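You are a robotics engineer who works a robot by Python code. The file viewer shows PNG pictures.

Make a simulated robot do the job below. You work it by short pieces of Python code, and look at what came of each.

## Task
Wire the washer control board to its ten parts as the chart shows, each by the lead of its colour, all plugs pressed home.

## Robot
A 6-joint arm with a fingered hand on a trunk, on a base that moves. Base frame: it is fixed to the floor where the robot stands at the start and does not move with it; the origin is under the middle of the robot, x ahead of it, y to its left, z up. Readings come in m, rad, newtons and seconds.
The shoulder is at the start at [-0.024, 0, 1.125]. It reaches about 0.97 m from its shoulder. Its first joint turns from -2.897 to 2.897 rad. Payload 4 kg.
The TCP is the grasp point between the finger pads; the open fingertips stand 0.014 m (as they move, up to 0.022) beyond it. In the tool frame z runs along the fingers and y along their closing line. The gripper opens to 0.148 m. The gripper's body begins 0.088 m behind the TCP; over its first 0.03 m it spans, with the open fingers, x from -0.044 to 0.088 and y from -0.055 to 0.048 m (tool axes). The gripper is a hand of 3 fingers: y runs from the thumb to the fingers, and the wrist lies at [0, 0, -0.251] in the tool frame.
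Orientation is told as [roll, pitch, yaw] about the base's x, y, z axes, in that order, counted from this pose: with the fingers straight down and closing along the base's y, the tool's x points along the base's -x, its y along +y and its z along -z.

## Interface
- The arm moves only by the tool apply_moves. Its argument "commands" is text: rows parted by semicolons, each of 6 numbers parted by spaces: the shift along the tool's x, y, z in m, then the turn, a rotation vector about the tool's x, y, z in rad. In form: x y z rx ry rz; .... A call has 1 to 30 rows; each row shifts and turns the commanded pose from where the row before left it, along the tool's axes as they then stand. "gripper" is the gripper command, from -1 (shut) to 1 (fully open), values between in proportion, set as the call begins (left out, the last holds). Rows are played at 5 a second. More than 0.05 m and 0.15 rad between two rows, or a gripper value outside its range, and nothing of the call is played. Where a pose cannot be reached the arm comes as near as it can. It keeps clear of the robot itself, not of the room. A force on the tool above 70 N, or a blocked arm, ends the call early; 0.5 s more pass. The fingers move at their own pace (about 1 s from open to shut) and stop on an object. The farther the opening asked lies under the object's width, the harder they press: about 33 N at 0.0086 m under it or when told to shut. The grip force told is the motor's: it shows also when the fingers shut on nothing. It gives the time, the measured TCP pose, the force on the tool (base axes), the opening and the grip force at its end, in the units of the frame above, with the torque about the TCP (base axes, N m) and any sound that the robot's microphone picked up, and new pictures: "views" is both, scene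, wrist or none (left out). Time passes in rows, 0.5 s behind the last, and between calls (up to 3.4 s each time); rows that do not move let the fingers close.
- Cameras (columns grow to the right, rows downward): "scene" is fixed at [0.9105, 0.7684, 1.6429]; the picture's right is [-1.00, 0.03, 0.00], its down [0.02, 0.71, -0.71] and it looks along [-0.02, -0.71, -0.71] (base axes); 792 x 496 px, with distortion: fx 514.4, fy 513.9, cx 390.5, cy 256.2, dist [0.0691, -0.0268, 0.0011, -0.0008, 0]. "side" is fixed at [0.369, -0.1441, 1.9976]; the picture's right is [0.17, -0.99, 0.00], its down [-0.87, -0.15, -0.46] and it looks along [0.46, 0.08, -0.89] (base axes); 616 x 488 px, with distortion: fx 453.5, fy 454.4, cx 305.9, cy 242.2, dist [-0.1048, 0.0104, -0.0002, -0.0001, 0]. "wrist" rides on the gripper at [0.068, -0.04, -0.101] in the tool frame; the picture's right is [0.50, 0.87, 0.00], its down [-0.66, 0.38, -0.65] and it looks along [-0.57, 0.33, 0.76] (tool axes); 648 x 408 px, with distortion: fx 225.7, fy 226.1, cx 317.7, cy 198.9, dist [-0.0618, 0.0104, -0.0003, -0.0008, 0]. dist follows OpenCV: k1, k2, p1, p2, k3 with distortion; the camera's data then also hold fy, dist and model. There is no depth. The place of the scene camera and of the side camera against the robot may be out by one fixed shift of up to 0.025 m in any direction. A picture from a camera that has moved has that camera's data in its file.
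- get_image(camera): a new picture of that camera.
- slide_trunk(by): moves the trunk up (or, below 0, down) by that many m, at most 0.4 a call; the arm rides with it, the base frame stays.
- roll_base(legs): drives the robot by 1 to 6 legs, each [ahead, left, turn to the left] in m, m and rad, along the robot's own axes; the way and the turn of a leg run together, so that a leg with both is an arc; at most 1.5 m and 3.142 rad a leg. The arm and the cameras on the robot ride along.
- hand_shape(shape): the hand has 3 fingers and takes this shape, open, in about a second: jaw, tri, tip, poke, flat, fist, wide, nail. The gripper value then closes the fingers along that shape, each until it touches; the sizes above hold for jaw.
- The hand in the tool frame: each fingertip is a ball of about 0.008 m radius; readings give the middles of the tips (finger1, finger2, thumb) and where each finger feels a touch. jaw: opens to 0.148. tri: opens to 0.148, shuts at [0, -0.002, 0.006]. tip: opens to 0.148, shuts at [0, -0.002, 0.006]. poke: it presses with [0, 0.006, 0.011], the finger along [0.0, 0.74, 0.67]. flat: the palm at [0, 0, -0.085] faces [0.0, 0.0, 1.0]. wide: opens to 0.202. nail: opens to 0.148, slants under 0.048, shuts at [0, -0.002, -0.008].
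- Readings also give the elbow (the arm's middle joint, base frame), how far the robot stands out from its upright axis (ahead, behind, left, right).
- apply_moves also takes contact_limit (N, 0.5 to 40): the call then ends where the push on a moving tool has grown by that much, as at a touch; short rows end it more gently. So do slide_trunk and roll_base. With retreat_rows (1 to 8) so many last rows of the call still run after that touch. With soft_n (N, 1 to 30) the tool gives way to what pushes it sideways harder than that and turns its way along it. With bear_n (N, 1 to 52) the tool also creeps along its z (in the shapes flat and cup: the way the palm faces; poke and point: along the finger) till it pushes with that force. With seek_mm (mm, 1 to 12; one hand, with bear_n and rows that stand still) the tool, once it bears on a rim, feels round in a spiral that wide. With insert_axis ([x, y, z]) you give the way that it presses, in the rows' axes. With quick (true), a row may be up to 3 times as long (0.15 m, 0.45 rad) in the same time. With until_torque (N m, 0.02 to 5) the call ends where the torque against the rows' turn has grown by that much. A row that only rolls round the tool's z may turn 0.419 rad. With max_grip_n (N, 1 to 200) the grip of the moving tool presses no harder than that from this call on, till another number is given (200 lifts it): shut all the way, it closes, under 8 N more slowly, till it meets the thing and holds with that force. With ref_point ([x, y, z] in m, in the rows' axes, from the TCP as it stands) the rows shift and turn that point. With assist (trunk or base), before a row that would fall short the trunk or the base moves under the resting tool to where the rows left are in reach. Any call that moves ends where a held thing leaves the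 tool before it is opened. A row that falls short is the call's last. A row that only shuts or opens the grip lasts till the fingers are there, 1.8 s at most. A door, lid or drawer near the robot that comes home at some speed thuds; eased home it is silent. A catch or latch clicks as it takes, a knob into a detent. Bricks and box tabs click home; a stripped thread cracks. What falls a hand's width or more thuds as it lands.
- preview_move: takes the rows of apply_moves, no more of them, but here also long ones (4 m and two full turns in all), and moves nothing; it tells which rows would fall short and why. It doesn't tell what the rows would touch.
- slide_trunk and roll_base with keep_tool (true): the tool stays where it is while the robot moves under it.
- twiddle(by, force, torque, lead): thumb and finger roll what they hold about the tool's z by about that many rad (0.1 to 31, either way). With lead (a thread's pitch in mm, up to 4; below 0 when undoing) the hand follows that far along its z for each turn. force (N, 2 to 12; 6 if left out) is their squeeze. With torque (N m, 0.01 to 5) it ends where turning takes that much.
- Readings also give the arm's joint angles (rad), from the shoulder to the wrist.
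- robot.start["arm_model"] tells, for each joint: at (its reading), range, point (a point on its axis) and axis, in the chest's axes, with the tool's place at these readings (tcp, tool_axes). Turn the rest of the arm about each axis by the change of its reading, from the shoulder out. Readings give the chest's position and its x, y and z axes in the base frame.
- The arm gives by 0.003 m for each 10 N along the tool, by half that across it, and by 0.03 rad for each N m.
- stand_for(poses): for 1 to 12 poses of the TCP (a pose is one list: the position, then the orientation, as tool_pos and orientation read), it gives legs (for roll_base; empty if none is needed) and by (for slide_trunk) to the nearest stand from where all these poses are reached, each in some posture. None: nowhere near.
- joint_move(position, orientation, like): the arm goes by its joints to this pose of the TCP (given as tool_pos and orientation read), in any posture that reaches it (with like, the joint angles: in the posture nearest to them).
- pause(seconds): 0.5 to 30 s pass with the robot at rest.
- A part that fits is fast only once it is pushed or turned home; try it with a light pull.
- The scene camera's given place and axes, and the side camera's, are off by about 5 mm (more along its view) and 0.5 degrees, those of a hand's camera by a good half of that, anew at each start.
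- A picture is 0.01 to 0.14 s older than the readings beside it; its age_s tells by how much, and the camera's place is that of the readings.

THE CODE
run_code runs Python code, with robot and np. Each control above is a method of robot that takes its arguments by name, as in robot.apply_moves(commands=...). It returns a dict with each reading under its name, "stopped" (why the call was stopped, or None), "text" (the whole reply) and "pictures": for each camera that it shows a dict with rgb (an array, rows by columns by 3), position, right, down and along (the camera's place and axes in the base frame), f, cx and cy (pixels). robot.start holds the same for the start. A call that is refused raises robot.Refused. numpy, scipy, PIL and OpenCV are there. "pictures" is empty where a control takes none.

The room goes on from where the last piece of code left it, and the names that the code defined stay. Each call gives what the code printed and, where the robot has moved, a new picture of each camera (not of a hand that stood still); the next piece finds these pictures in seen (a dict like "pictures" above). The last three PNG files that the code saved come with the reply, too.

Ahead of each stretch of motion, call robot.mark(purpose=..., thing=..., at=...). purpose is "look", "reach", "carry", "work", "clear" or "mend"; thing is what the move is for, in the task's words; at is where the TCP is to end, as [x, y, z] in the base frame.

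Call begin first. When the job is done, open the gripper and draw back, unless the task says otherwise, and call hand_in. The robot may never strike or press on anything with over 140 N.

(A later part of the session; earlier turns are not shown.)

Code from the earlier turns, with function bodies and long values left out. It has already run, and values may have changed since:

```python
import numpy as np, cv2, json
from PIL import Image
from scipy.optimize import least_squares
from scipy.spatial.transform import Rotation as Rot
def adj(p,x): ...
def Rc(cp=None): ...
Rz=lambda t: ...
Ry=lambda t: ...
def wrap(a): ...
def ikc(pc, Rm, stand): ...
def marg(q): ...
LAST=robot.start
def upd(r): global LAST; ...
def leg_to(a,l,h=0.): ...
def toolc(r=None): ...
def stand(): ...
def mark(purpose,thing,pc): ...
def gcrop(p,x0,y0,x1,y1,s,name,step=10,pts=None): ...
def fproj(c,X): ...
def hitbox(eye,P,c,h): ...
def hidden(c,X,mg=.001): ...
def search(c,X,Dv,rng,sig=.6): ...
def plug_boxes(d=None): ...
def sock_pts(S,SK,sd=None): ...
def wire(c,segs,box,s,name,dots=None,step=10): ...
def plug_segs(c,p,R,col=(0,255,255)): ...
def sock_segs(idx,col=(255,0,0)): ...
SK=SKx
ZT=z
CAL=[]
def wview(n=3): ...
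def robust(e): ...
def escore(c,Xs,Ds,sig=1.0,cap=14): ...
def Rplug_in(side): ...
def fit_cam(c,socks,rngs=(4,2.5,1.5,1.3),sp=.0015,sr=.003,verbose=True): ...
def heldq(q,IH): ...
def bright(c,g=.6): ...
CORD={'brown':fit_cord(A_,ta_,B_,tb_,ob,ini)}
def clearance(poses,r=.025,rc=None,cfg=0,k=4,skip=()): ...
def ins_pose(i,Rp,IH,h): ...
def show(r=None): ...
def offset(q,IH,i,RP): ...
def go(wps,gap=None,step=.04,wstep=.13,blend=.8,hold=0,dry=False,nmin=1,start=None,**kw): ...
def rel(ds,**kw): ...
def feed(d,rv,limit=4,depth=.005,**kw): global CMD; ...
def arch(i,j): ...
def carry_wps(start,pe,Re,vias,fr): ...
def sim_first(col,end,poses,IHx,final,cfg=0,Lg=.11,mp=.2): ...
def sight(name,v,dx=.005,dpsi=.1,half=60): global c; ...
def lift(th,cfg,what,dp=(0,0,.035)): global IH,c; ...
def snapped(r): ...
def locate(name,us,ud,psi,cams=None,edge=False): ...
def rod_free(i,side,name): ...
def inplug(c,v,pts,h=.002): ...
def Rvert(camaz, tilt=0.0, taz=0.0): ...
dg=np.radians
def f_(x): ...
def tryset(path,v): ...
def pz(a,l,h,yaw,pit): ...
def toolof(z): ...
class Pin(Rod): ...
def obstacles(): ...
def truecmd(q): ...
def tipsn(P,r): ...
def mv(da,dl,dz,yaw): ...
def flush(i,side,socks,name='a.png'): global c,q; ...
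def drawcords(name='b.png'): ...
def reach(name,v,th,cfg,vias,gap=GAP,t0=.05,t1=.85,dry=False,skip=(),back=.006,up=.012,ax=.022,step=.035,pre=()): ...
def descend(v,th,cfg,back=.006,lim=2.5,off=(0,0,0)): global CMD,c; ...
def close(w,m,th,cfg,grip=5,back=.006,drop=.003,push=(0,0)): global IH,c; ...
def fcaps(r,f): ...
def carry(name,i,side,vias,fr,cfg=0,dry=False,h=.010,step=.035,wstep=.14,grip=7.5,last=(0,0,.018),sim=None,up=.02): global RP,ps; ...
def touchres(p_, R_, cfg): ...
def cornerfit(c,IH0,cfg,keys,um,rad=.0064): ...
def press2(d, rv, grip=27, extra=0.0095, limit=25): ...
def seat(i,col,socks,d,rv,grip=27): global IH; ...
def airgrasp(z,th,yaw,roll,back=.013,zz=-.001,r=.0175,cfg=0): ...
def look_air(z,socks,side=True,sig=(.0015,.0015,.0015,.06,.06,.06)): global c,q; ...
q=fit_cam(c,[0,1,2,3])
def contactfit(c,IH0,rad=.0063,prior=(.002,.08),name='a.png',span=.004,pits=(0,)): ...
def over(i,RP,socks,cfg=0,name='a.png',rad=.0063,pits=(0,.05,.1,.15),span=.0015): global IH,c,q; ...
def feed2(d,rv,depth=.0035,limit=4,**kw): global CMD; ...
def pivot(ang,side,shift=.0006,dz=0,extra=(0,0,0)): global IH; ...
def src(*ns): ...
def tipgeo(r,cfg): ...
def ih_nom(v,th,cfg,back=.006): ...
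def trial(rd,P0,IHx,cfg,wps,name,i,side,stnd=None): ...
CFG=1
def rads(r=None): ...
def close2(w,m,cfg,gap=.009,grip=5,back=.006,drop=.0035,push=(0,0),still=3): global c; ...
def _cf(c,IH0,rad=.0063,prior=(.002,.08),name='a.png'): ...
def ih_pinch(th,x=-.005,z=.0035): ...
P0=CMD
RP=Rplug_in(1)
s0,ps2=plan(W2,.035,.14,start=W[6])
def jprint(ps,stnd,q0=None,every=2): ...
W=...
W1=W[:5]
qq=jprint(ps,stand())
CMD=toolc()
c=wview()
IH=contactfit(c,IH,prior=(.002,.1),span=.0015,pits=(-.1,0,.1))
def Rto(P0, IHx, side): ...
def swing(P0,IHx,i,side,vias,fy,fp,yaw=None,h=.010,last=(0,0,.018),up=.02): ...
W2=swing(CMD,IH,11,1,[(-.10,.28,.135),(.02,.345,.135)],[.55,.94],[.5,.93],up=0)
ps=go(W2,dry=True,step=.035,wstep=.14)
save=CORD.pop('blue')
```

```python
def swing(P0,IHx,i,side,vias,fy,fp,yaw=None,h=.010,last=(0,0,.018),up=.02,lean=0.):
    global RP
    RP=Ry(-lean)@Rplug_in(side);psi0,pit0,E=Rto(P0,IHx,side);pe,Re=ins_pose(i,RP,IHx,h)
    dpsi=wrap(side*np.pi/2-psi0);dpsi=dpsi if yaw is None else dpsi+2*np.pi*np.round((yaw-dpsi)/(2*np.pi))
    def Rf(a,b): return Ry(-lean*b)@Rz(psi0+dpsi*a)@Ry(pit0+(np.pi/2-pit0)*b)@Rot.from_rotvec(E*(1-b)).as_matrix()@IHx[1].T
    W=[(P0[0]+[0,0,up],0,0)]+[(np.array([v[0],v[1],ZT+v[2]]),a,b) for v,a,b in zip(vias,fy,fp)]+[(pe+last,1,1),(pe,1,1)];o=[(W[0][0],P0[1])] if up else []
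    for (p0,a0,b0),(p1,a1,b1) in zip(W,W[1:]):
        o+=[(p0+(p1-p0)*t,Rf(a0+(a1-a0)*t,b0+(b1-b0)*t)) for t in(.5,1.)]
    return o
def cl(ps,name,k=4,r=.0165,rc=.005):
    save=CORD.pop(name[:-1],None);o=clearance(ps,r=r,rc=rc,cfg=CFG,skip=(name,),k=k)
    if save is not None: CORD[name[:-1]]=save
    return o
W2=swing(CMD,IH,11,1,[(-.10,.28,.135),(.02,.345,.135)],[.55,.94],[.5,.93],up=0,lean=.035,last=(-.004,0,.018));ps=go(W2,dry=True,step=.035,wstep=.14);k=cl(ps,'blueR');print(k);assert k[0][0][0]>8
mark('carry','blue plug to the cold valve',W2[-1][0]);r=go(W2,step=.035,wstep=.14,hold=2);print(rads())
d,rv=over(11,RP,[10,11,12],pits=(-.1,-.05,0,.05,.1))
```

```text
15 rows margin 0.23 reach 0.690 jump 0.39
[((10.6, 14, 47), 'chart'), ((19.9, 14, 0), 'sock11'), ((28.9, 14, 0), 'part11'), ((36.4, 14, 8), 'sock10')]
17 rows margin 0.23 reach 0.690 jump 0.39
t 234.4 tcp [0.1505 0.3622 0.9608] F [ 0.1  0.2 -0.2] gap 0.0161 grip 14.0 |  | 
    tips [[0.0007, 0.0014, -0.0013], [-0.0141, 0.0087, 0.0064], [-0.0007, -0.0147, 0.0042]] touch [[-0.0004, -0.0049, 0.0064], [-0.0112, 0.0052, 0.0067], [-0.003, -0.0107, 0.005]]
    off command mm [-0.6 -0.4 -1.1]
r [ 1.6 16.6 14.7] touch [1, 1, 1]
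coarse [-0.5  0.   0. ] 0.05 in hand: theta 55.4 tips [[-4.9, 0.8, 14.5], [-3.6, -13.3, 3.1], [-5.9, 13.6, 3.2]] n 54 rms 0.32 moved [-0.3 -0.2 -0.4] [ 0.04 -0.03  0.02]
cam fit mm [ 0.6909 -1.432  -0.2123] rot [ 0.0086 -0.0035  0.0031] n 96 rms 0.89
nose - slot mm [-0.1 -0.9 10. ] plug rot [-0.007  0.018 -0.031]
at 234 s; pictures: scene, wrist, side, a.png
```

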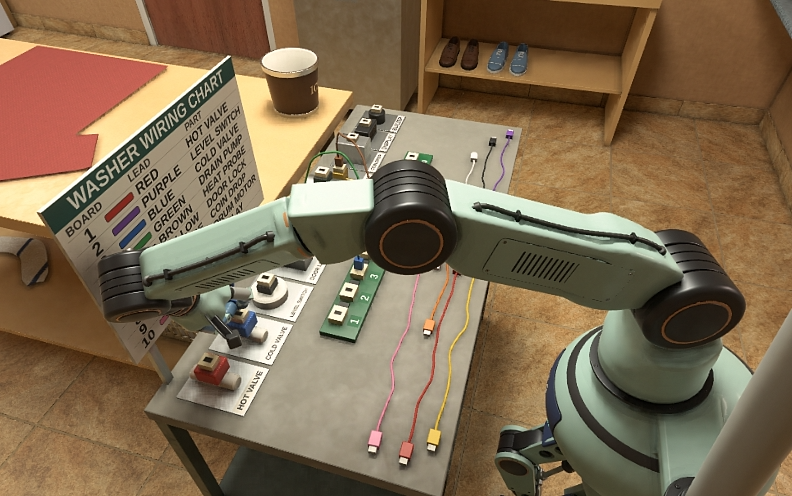

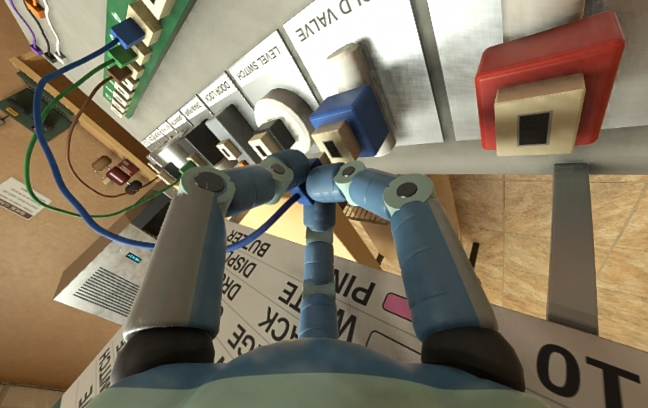

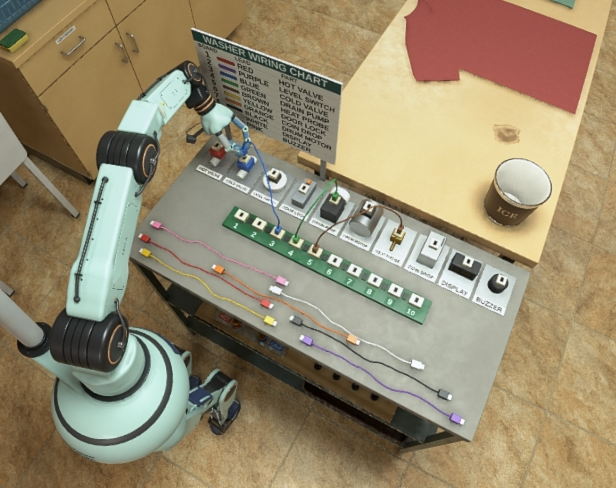

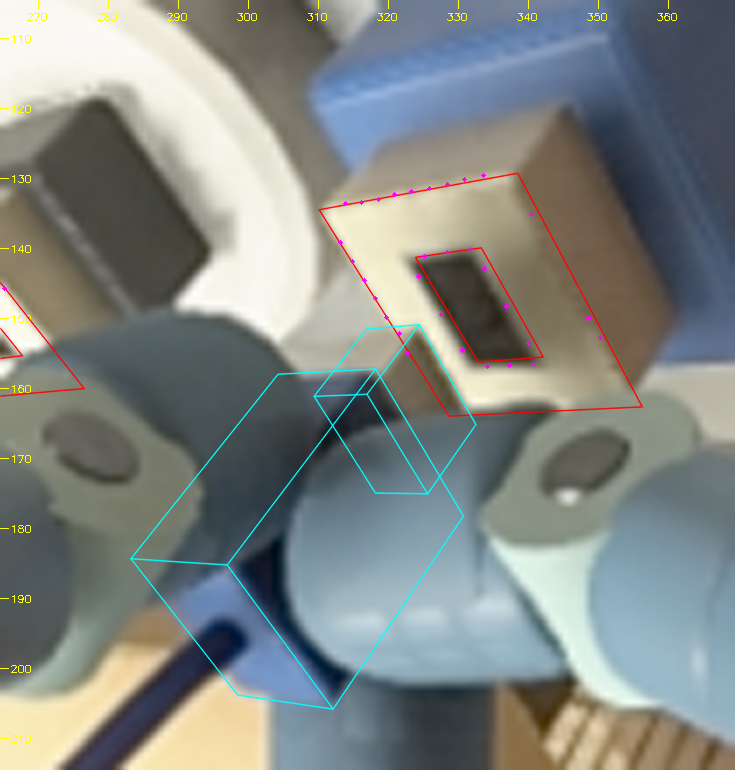

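```python
def fit2(c,i,socks):
    q0=fit_cam(c,socks,sp=.002,sr=.006);q0.pop('dots');return fit_cam(q0,[i],rngs=(2,1.5,1.3),sp=.0015,sr=.001)
def over(i,RP,socks,name='a.png',pits=(-.08,-.04,0,.04,.08),span=.0015):
    global IH,q,c
    c=wview();IH=contactfit(c,IH,prior=(.002,.1),name=None,pits=pits,span=span);q=fit2(c,i,socks);d,rv=offset(q,IH,i,RP);q2=dict(q);q2['rgb']=bright(q,.75);box=(285,115,365,210)
    Image.fromarray(np.hstack([gcrop(q2,*box,7,None),wire(q2,sock_segs(socks)+plug_segs(q,*heldq(q,IH)),box,7,None,dots=q['dots'])])).save(name);return d,rv
d,rv=over(11,RP,[10,11,12]);wire(q,sock_segs([10,11,12,13,2,3,4]),(0,0,648,260),2,'b.png',step=50);
```

```text
coarse [0. 0. 0.] 0 in hand: theta 55.4 tips [[-4.9, 0.9, 14.4], [-3.6, -13.3, 3.1], [-5.8, 13.6, 3.1]] n 55 rms 0.31 moved [ 0.  0. -0.] [0. 0. 0.]
cam fit mm [ 0.0182 -2.0455  0.0465] rot [ 0.0126 -0.0073  0.0055] n 95 rms 0.80
cam fit mm [ 0.1531  0.9652 -0.2333] rot [-0.0001  0.0001  0.    ] n 32 rms 0.82
nose - slot mm [-0.1 -0.   9.9] plug rot [-0.003  0.017 -0.03 ]
at 234 s; pictures: a.png, b.png
```

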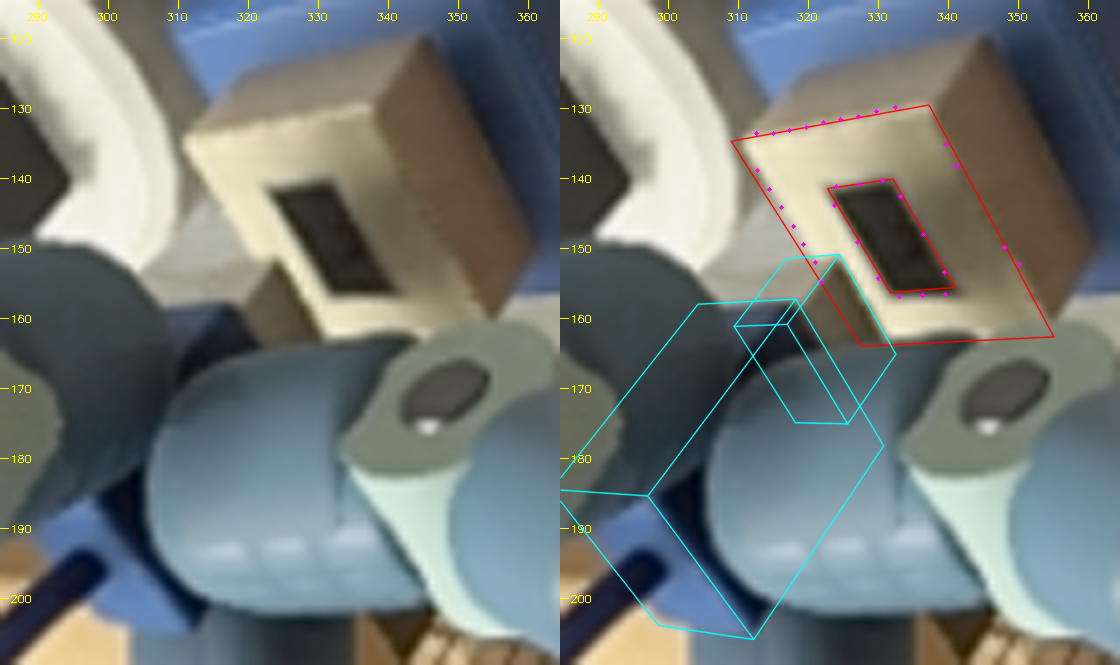

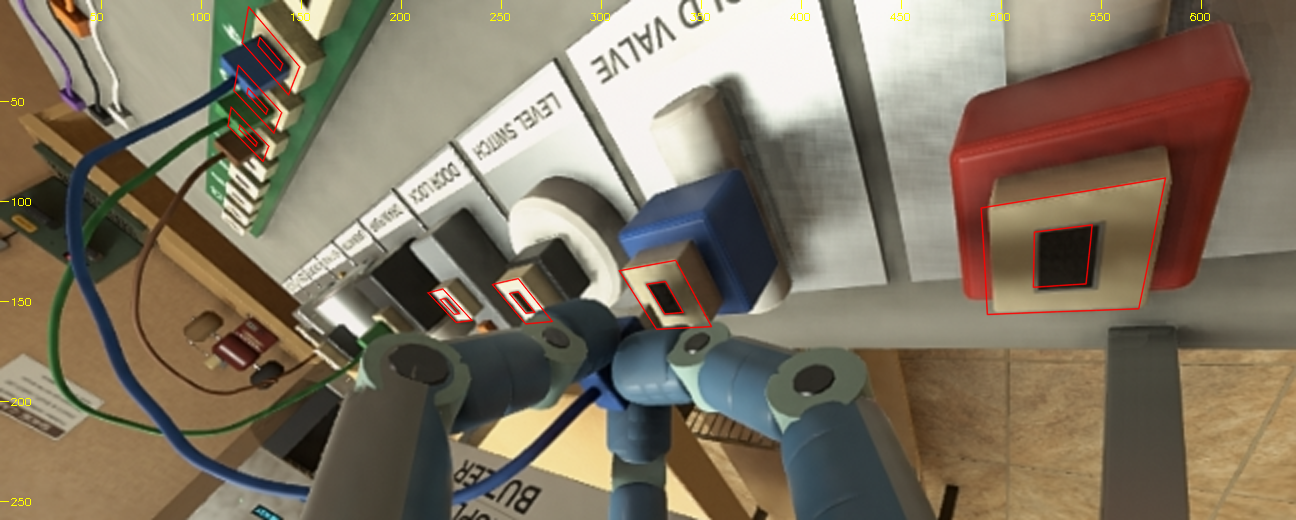

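```python
mark('work','blue plug into the cold valve',toolc()[0]-[0,0,d[2]+.009])
r=feed(d,rv*[1,0,.5],limit=3.5);print(rads());d,rv=over(11,RP,[10,11,12])
```

```text
t 236.2 tcp [0.1517 0.3601 0.9528] F [-0.8 -0.5  0.8] gap 0.0158 grip 18.9 | stopped in row 7: the force on the tool changed by as much as was aske | 
    tips [[0.0009, 0.0003, -0.0009], [-0.0141, 0.0087, 0.0064], [-0.0007, -0.0147, 0.0042]] touch [[-0.0007, -0.0047, 0.0069], [-0.0116, 0.0051, 0.0055], [-0.0028, -0.0098, 0.0052]]
    off command mm [0. 0. 0.]
r [ 0.9 16.6 14.7] touch [1, 1, 1]
coarse [ 0.5  0.  -1.5] -0.08 in hand: theta 51.3 tips [[-3.3, 1.8, 14.1], [-4.1, -13.2, 3.1], [-4.1, 13.8, 3.7]] n 64 rms 0.29 moved [ 0.1  0.3 -1.6] [-0.01  0.01  0.08]
cam fit mm [-0.0537 -1.1859  1.4325] rot [ 0.0071 -0.0035  0.0058] n 73 rms 0.68
cam fit mm [-0.2852 -0.6667  0.4646] rot [-0.0001 -0.     -0.    ] n 15 rms 0.69
nose - slot mm [-2.8 -0.1  2.6] plug rot [ 0.07   0.107 -0.005]
at 236 s; pictures: scene, wrist, side, a.png
```

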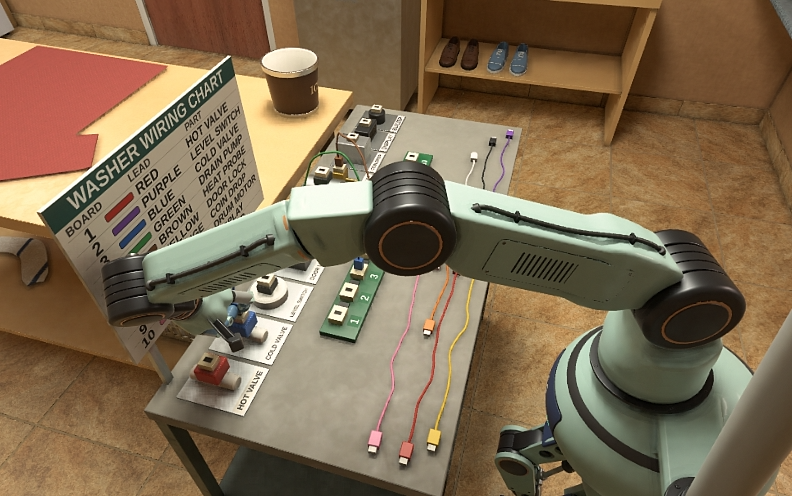

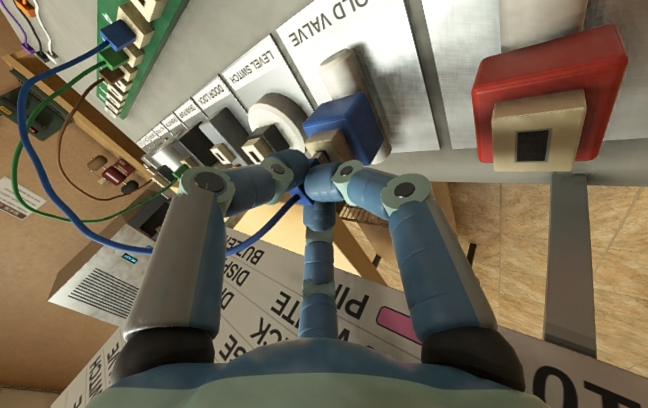

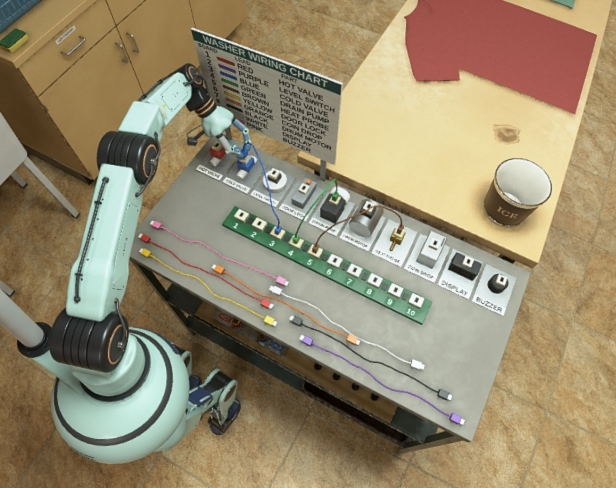

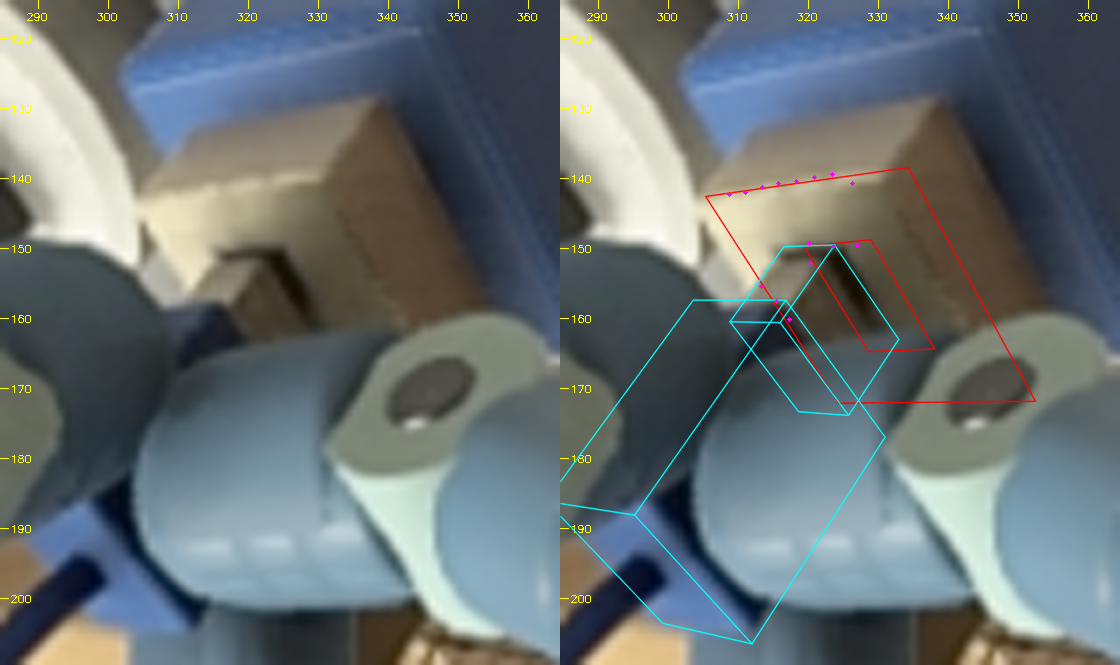

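```python
c=wview(6);cprev=CAL[-3];a=[gcrop(dict(k,rgb=bright(k,.7)),300,132,345,175,16,None,5) for k in(cprev,c)];Image.fromarray(np.hstack(a)).save('a.png');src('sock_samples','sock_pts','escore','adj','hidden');print({k:globals()[k] for k in ('SD',) if k in globals()})
```

```text
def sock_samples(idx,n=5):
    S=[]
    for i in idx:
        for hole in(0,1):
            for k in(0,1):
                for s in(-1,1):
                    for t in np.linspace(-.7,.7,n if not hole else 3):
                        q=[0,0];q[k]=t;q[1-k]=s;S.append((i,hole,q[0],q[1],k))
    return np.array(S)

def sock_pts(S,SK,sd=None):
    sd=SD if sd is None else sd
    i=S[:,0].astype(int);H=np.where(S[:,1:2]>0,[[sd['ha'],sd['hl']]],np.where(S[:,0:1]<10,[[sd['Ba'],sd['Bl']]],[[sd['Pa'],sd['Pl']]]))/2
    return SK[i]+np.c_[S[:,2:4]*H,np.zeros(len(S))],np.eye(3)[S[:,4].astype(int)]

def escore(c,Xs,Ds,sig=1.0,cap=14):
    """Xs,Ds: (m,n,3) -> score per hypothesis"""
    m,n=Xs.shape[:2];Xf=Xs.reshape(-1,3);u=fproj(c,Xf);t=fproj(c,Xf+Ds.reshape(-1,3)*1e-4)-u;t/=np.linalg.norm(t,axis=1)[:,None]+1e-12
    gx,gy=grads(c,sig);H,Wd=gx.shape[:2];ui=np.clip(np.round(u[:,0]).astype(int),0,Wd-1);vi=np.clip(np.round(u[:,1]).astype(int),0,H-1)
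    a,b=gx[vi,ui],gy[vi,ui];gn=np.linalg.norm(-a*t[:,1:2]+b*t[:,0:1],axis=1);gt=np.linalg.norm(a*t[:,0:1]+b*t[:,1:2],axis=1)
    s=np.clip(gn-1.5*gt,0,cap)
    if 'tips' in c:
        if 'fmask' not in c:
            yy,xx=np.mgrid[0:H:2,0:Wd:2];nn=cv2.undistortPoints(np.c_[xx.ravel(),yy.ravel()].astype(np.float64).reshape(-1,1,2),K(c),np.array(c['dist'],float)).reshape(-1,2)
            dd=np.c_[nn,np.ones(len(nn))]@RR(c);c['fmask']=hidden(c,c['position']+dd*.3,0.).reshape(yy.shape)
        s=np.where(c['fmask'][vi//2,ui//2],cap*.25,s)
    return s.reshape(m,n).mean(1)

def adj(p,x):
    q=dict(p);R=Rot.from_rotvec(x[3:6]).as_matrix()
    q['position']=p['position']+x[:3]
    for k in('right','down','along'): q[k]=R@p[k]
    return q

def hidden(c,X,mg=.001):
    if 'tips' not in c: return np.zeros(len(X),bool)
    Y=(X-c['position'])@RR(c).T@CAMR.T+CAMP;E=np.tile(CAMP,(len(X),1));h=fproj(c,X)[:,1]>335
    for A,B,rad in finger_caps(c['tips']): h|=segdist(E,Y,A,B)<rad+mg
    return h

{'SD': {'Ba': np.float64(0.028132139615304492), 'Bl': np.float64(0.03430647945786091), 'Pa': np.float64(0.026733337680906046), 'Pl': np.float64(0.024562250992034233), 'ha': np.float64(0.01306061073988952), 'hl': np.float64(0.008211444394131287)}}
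at 236 s; pictures: a.png
```

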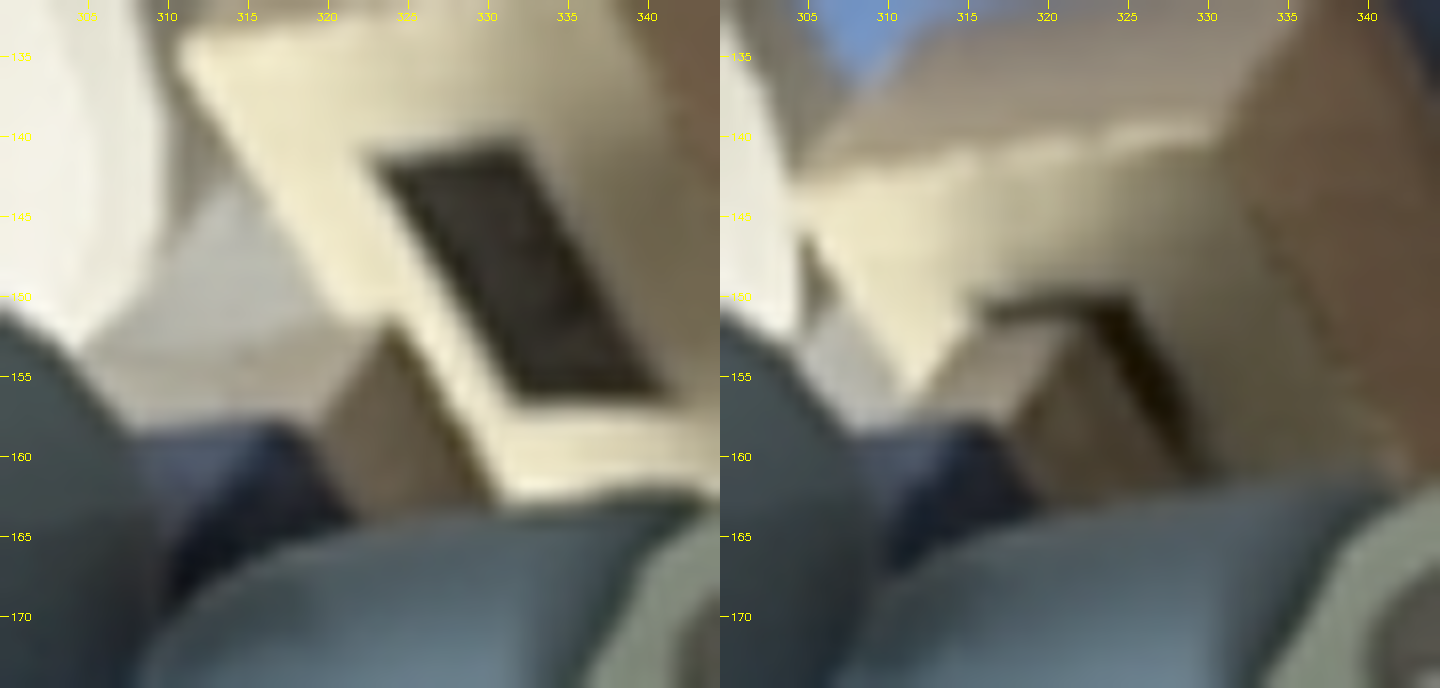

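```python
def plughid(c,X,IHx):
    p,R=heldq(c,IHx);eye=R.T@(c['position']-p);Y=(X-p)@R;h=np.zeros(len(X),bool)
    for cc,hh in plug_boxes(): h|=hitbox(eye,Y,cc,hh+.0004)
    return h
def sock_dense(i):
    S=[]
    for hole,n in((0,15),(1,7)):
        for k in(0,1):
            for s in(-1,1):
                for t in np.linspace(-.8,.8,n):
                    q_=[0,0];q_[k]=t;q_[1-k]=s;S.append((i,hole,q_[0],q_[1],k))
    return sock_pts(np.array(S),SK)
def fit2(c,i,socks,IHx=None):
    IHx=IH if IHx is None else IHx
    q0=fit_cam(c,socks,sp=.002,sr=.005,verbose=False);q0.pop('dots');X,D=sock_dense(i)
    g=np.arange(-.0035,.00351,.00035);G=np.array([a*q0['right']+b*q0['down'] for a in g for b in g]);ok=~hidden(q0,X,.001)&~plughid(q0,X,IHx)
    s=escore(q0,X[ok][None]-G[:,None],np.broadcast_to(D[ok],(len(G),)+D[ok].shape),sig=.7,cap=14)-.25*(G**2).sum(1)/.002**2;q1=adj(q0,np.r_[G[s.argmax()],0,0,0]);x=np.zeros(3)
    for rg in(1.5,1.3):
        qq=adj(q1,np.r_[x,0,0,0]);u,n,ok,_=search(qq,X,D,rg);ok&=~hidden(qq,X,.001)&~plughid(qq,X,IHx)
        o=least_squares(lambda y:np.r_[.6*robust(((fproj(adj(q1,np.r_[y,0,0,0]),X[ok])-u[ok])*n[ok]).sum(1)/.5),y/.001],x,x_scale=1e-3);x=o.x
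    qq=adj(q1,np.r_[x,0,0,0]);qq['dots']=u[ok];print('socket fit mm',np.round((qq['position']-c['position'])*1e3,1),'n',ok.sum(),'rms %.2f'%np.sqrt(np.mean(o.fun**2)));return qq
def over(i,RP,socks,name='a.png',pits=(-.08,-.04,0,.04,.08),span=.0015,prior=(.002,.1)):
    global IH,q,c
    c=wview();IH=contactfit(c,IH,prior=prior,name=None,pits=pits,span=span);q=fit2(c,i,socks);d,rv=offset(q,IH,i,RP);q2=dict(q);q2['rgb']=bright(q,.75);box=(285,120,355,210)
    Image.fromarray(np.hstack([gcrop(q2,*box,8,None),wire(q2,sock_segs(socks)+plug_segs(q,*heldq(q,IH)),box,8,None,dots=q['dots'])])).save(name);return d,rv
IH=ih_pinch(dg(58),-.0047,.0032);d,rv=over(11,RP,[10,11,12],pits=(-.03,0,.03),span=.0005,prior=(.001,.04))
```

```text
coarse [0.5 0.  0. ] -0.03 in hand: theta 54.2 tips [[-4.5, 1.7, 13.8], [-4.3, -13.3, 2.7], [-5.0, 13.7, 3.4]] n 60 rms 0.36 moved [-0.3  0.1 -0.5] [ 0.02 -0.04  0.04]
socket fit mm [0.7 0.3 0.5] n 25 rms 0.50
nose - slot mm [-1.3  1.1  0.8] plug rot [0.019 0.08  0.003]
at 236 s; pictures: a.png
```

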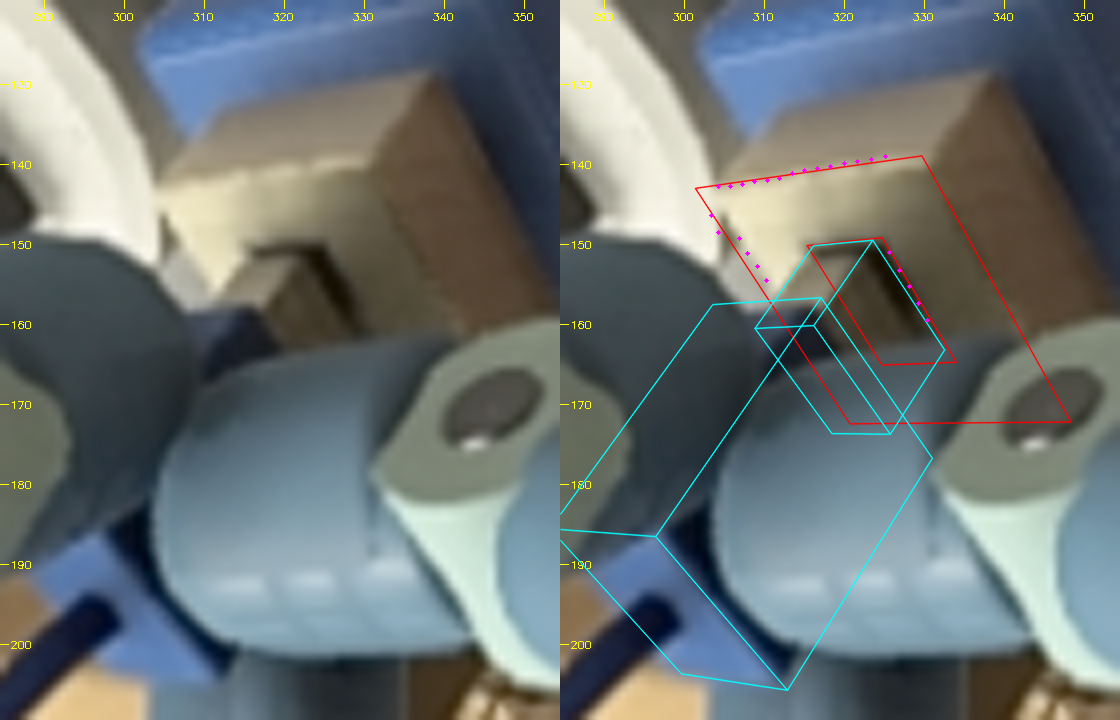

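```python
def zoom(name='a.png',box=(300,132,345,175),prev=None):
    global c
    cp=c if prev is None else prev;c=wview(5);Image.fromarray(np.hstack([gcrop(dict(k,rgb=bright(k,.7)),*box,13,None,5) for k in(cp,c)])).save(name)
r=rel([[0,.0009,.0005],[0,.0007,0],[0,0,-.0015],[0,0,-.0015],[0,0,-.0015],[0,0,0]],contact_limit=4.5);print(rads());zoom()
```

```text
t 237.9 tcp [0.1514 0.3644 0.9511] F [-0.8  0.6  0.3] gap 0.016 grip 15.9 | stopped in row 6: the force on the tool changed by as much as was aske | 
    tips [[0.0, 0.0001, -0.0018], [-0.0149, 0.0085, 0.0056], [0.0002, -0.0157, 0.0047]] touch [[-0.0037, -0.0019, 0.0063], [-0.0122, 0.0051, 0.0051], [-0.0017, -0.0099, 0.0053]]
    off command mm [0. 0. 0.]
r [ 0.1 17.2 15.7] touch [1, 1, 1]
at 238 s; pictures: scene, wrist, side, a.png
```

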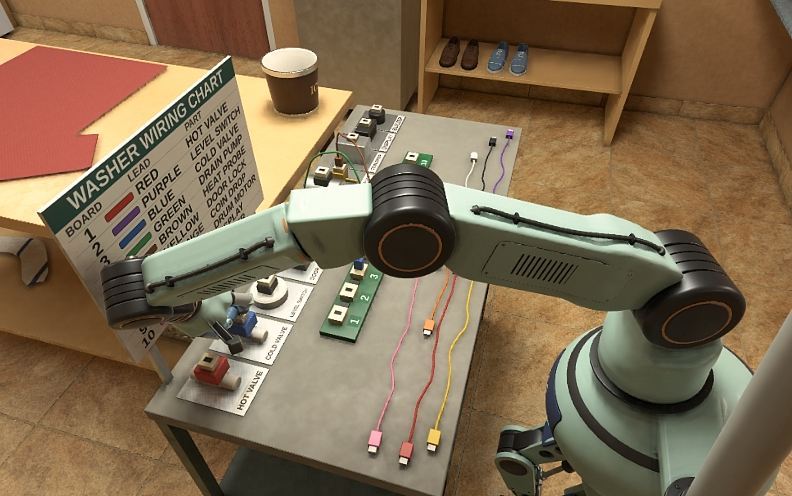

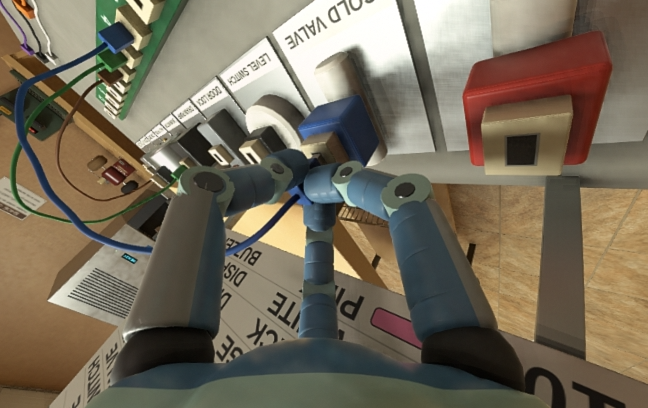

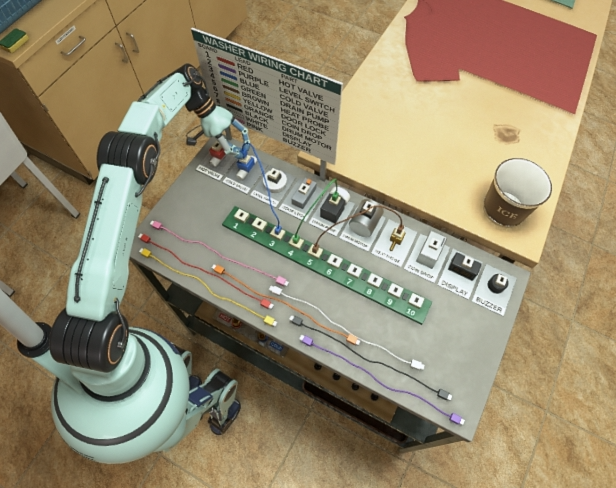

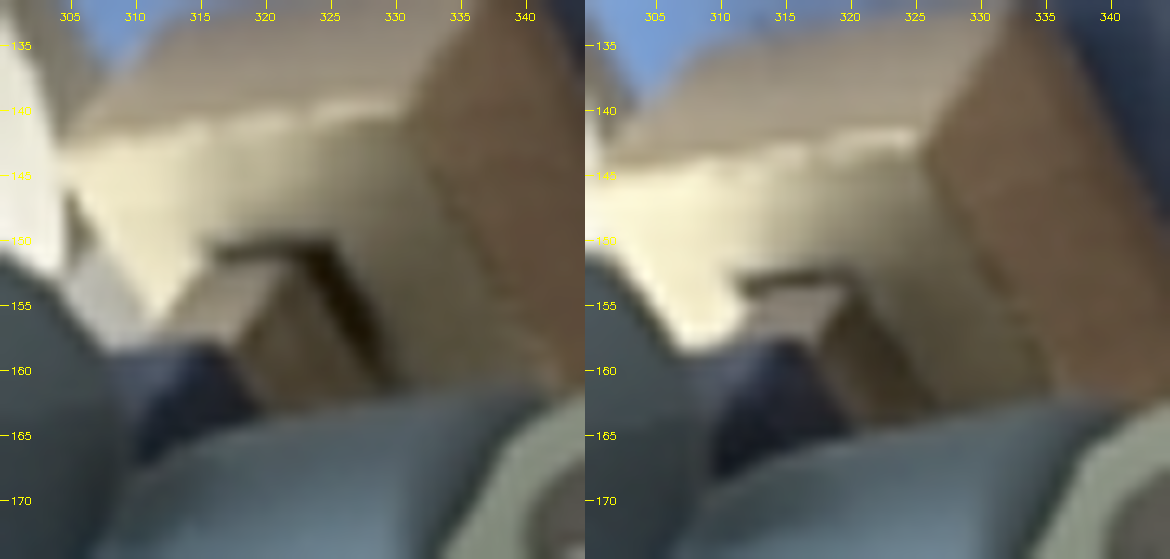

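```python
IH=ih_pinch(dg(57),-.0047,.0032)
r=pivot(dg(21),1,shift=.0,dz=-.0007);print(rads());c0=c;c=wview();IH=contactfit(c,IH,prior=(.001,.05),span=.001,pits=(-.05,0,.05),name='b.png');zoom(prev=c0)
```

```text
7 rows margin 0.59 reach 0.686 jump 0.07
t 239.8 tcp [0.1518 0.3627 0.9538] F [-2.2 -1.8  1.1] gap 0.0152 grip 19.4 |  | 
    tips [[-0.001, 0.0004, -0.0012], [-0.0157, 0.0091, 0.0059], [-0.0007, -0.0146, 0.0042]] touch [[-0.0046, -0.0038, 0.0025], [-0.0119, 0.005, 0.0053], [-0.0026, -0.0098, 0.0046]]
    off command mm [ 0.4 -1.3 -0.1]
r [ 1.1 18.1 14.6] touch [1, 1, 1]
coarse [0.5 0.  0. ] 0 in hand: theta 75.8 tips [[-9.4, 1.0, 12.6], [-5.2, -14.4, 3.3], [-5.4, 13.7, 3.8]] n 45 rms 0.36 moved [-1.   0.3  0.1] [ 0.04 -0.04  0.04]
at 240 s; pictures: scene, wrist, side, b.png, a.png
```

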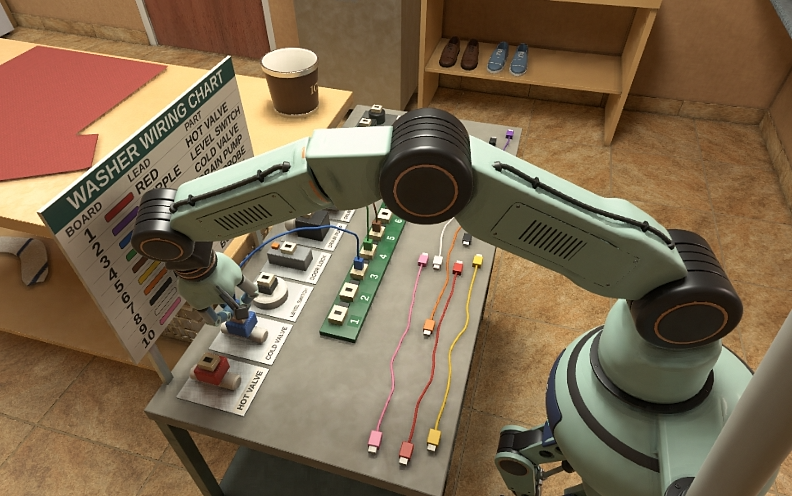

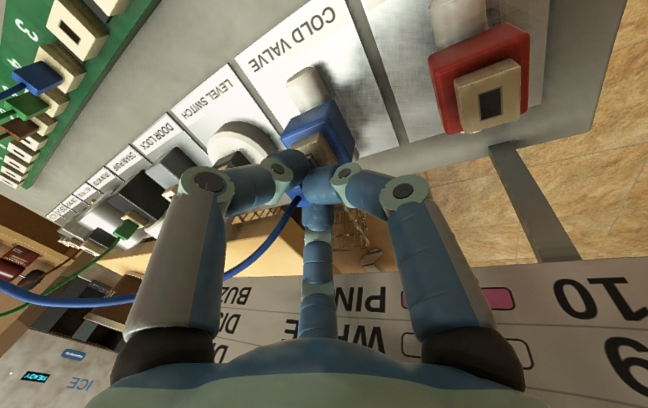

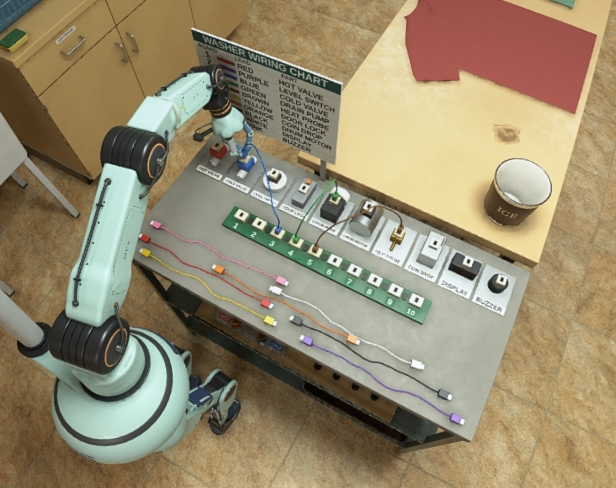

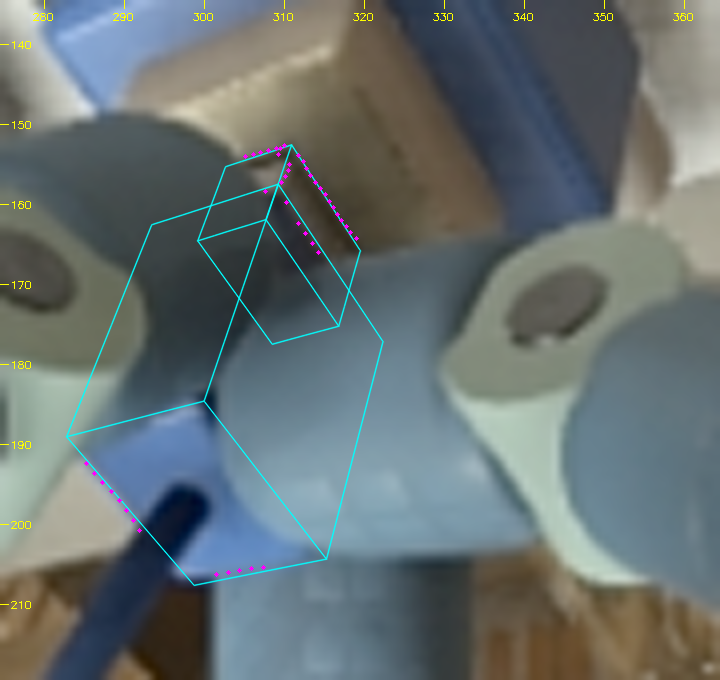

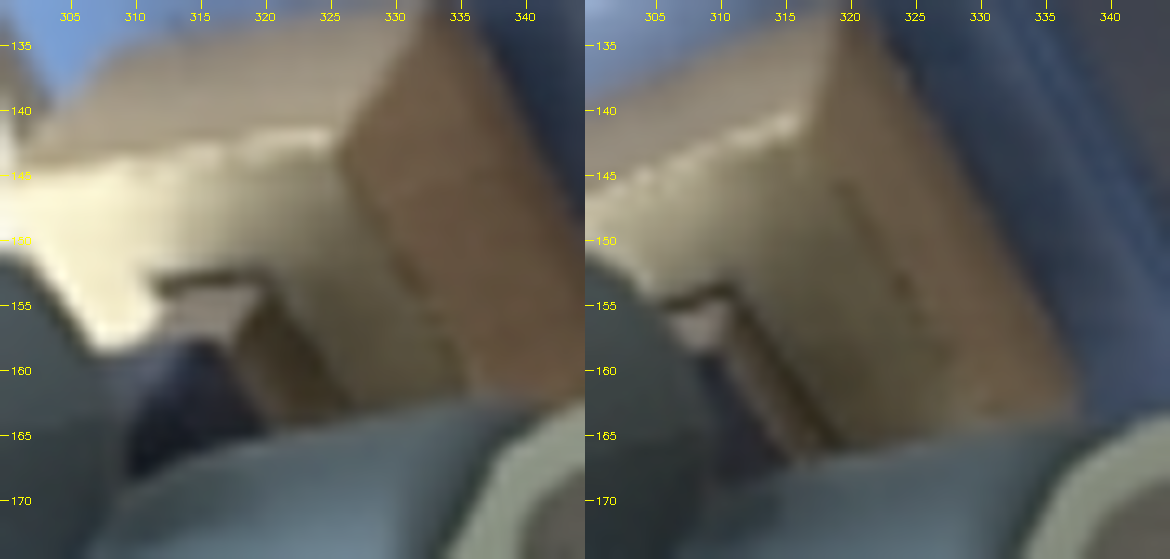

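```python
def lateral(k=3000.,mx=.0012):
    F=Rc().T@np.array(LAST.get('mean force',LAST['wrist_force']));return np.clip(F[:2]/k,-mx,mx)
s=lateral();r=rel([[s[0],s[1],-.004]]+[[0,0,-.004]]*3,contact_limit=24);print(rads(),snapped(r));zoom(box=(285,135,330,178))
```

```text
t 241.1 tcp [0.1518 0.3646 0.944 ] F [ 1.7 -1.6 17.8] gap 0.0156 grip 20.0 |  | snap
    tips [[-0.0023, 0.0003, -0.0025], [-0.0148, 0.0076, 0.0061], [-0.0007, -0.0146, 0.0042]] touch [[-0.0055, -0.005, 0.0005], [-0.0125, 0.005, 0.0062], [-0.0027, -0.0101, 0.0047]]
    heard: snap
    off command mm [1.1 1.3 6.1]
r [ 2.3 16.6 14.6] touch [1, 1, 1] True
at 241 s; pictures: scene, wrist, side, a.png
```

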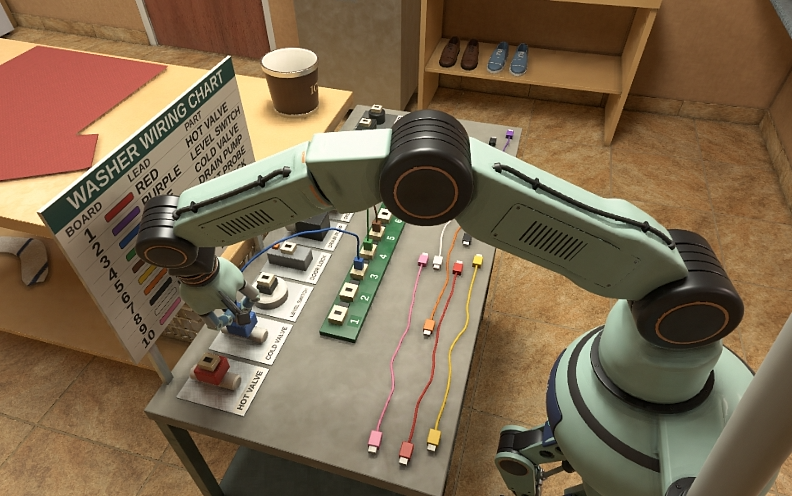

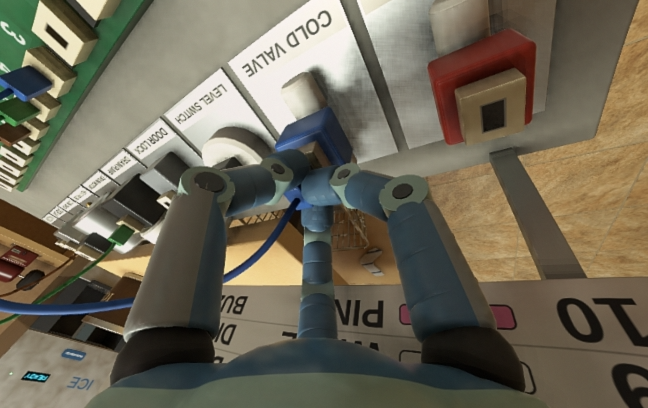

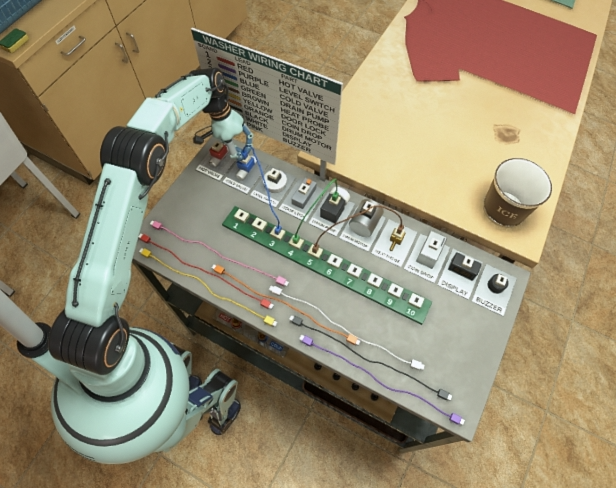

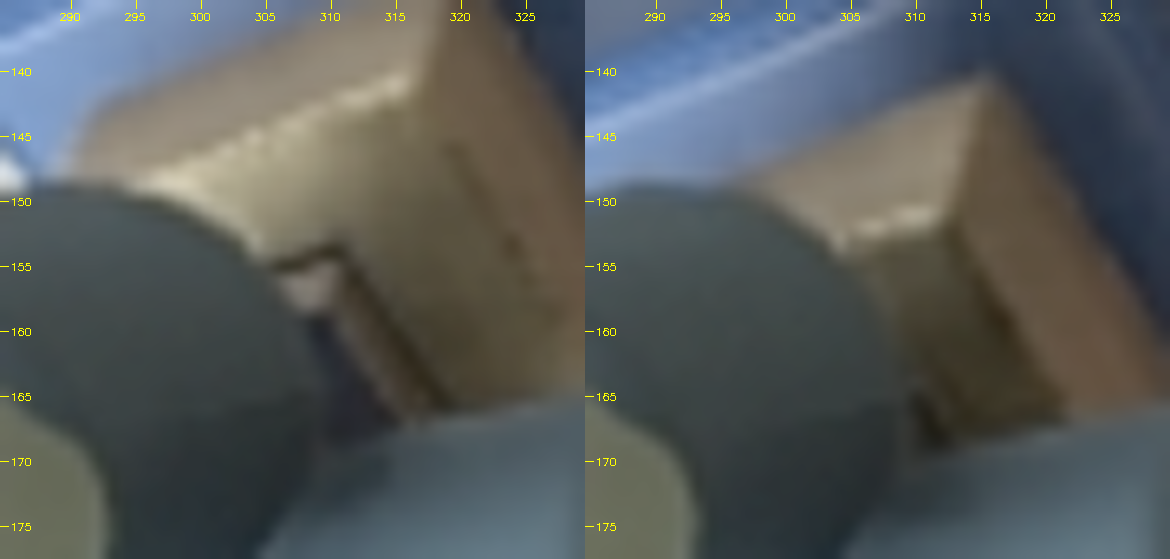

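```python
def pull(target=3.5,k=2300.):
    F=(Rc().T@np.array(LAST.get('mean force',LAST['wrist_force'])))[2];dz=(F+target)/k;n=int(np.ceil(dz/.0025))
    return rel([[0,0,dz/n]]*n+[[0,0,0]]*2,contact_limit=float(F+target+3.5))
r=pull(3.5);print(rads());zoom(box=(285,135,330,178))
```

```text
t 242.8 tcp [0.1527 0.3624 0.9466] F [-0.1 -0.2 -0.5] gap 0.0145 grip 9.6 |  | 
    tips [[0.0012, 0.0007, -0.0004], [-0.0159, 0.0085, 0.0053], [-0.0002, -0.0152, 0.006]] touch [None, [-0.0122, 0.0045, 0.0055], [-0.003, -0.01, 0.0055]]
    off command mm [ 2.1 -0.9 -0.5]
r [ 1.4 18.  15.2] touch [0, 1, 1]
at 243 s; pictures: scene, wrist, side, a.png
```

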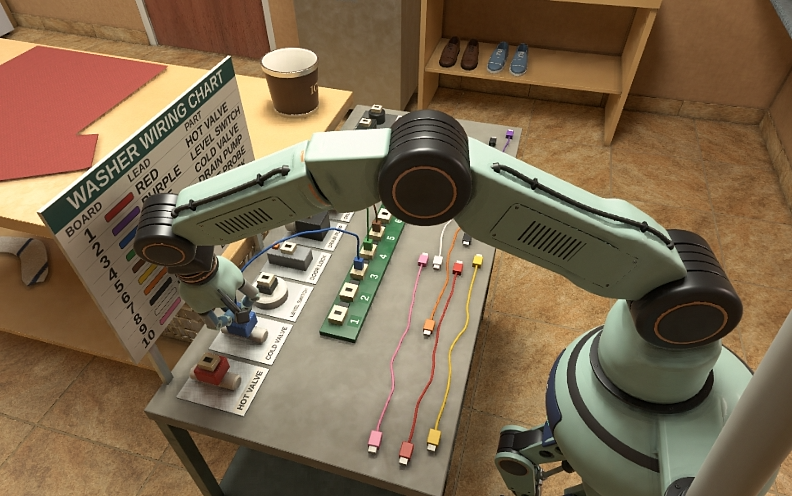

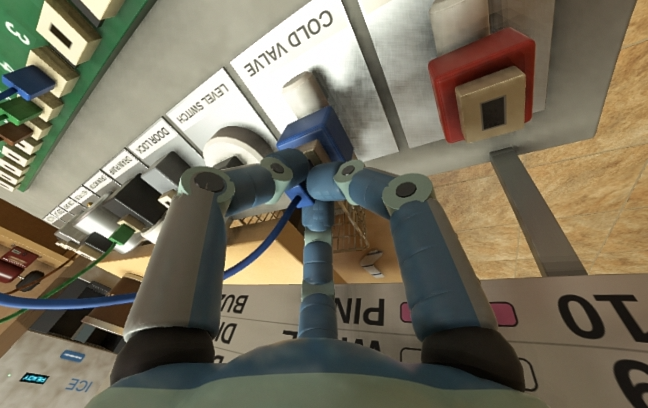

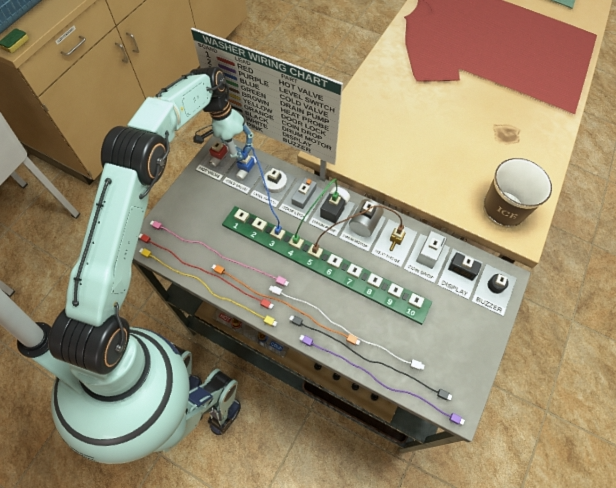

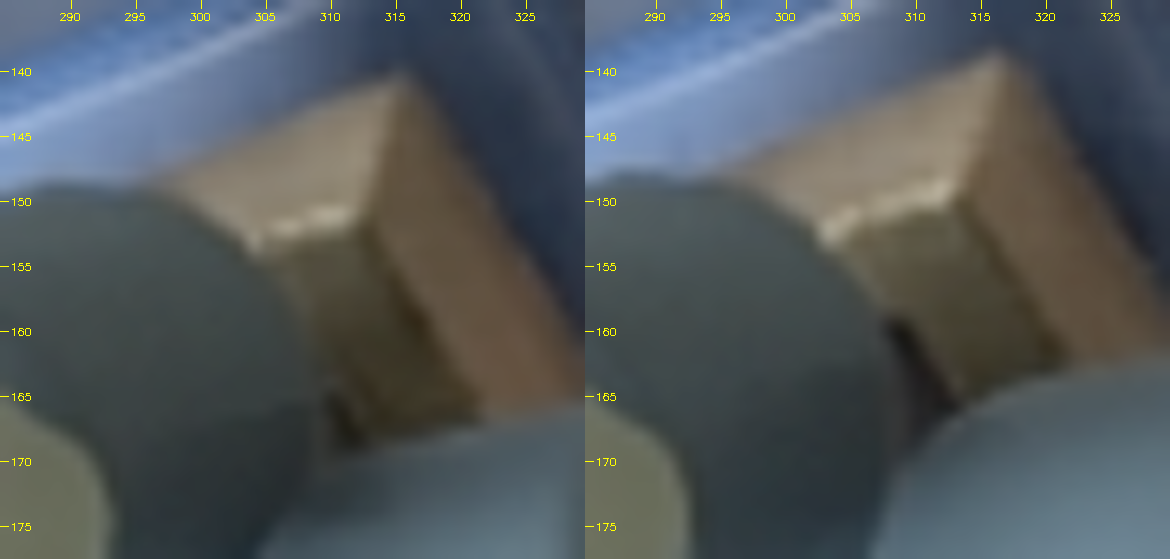

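```python
r=rel([[0,0,.0018],[0,0,0],[0,0,0]],contact_limit=6);print(rads());zoom(box=(285,135,330,178))
```

```text
t 243.9 tcp [0.1526 0.362  0.947 ] F [-0.8 -0.8 -3.4] gap 0.0155 grip 19.9 |  | 
    tips [[-0.0009, -0.001, -0.0031], [-0.0142, 0.0089, 0.0059], [-0.0002, -0.0144, 0.0049]] touch [[-0.0055, -0.0052, 0.001], [-0.0119, 0.0052, 0.0063], [-0.0027, -0.0101, 0.0053]]
    off command mm [ 1.9 -1.4 -1.9]
r [ 1.3 16.8 14.4] touch [1, 1, 1]
at 244 s; pictures: scene, wrist, side, a.png
```

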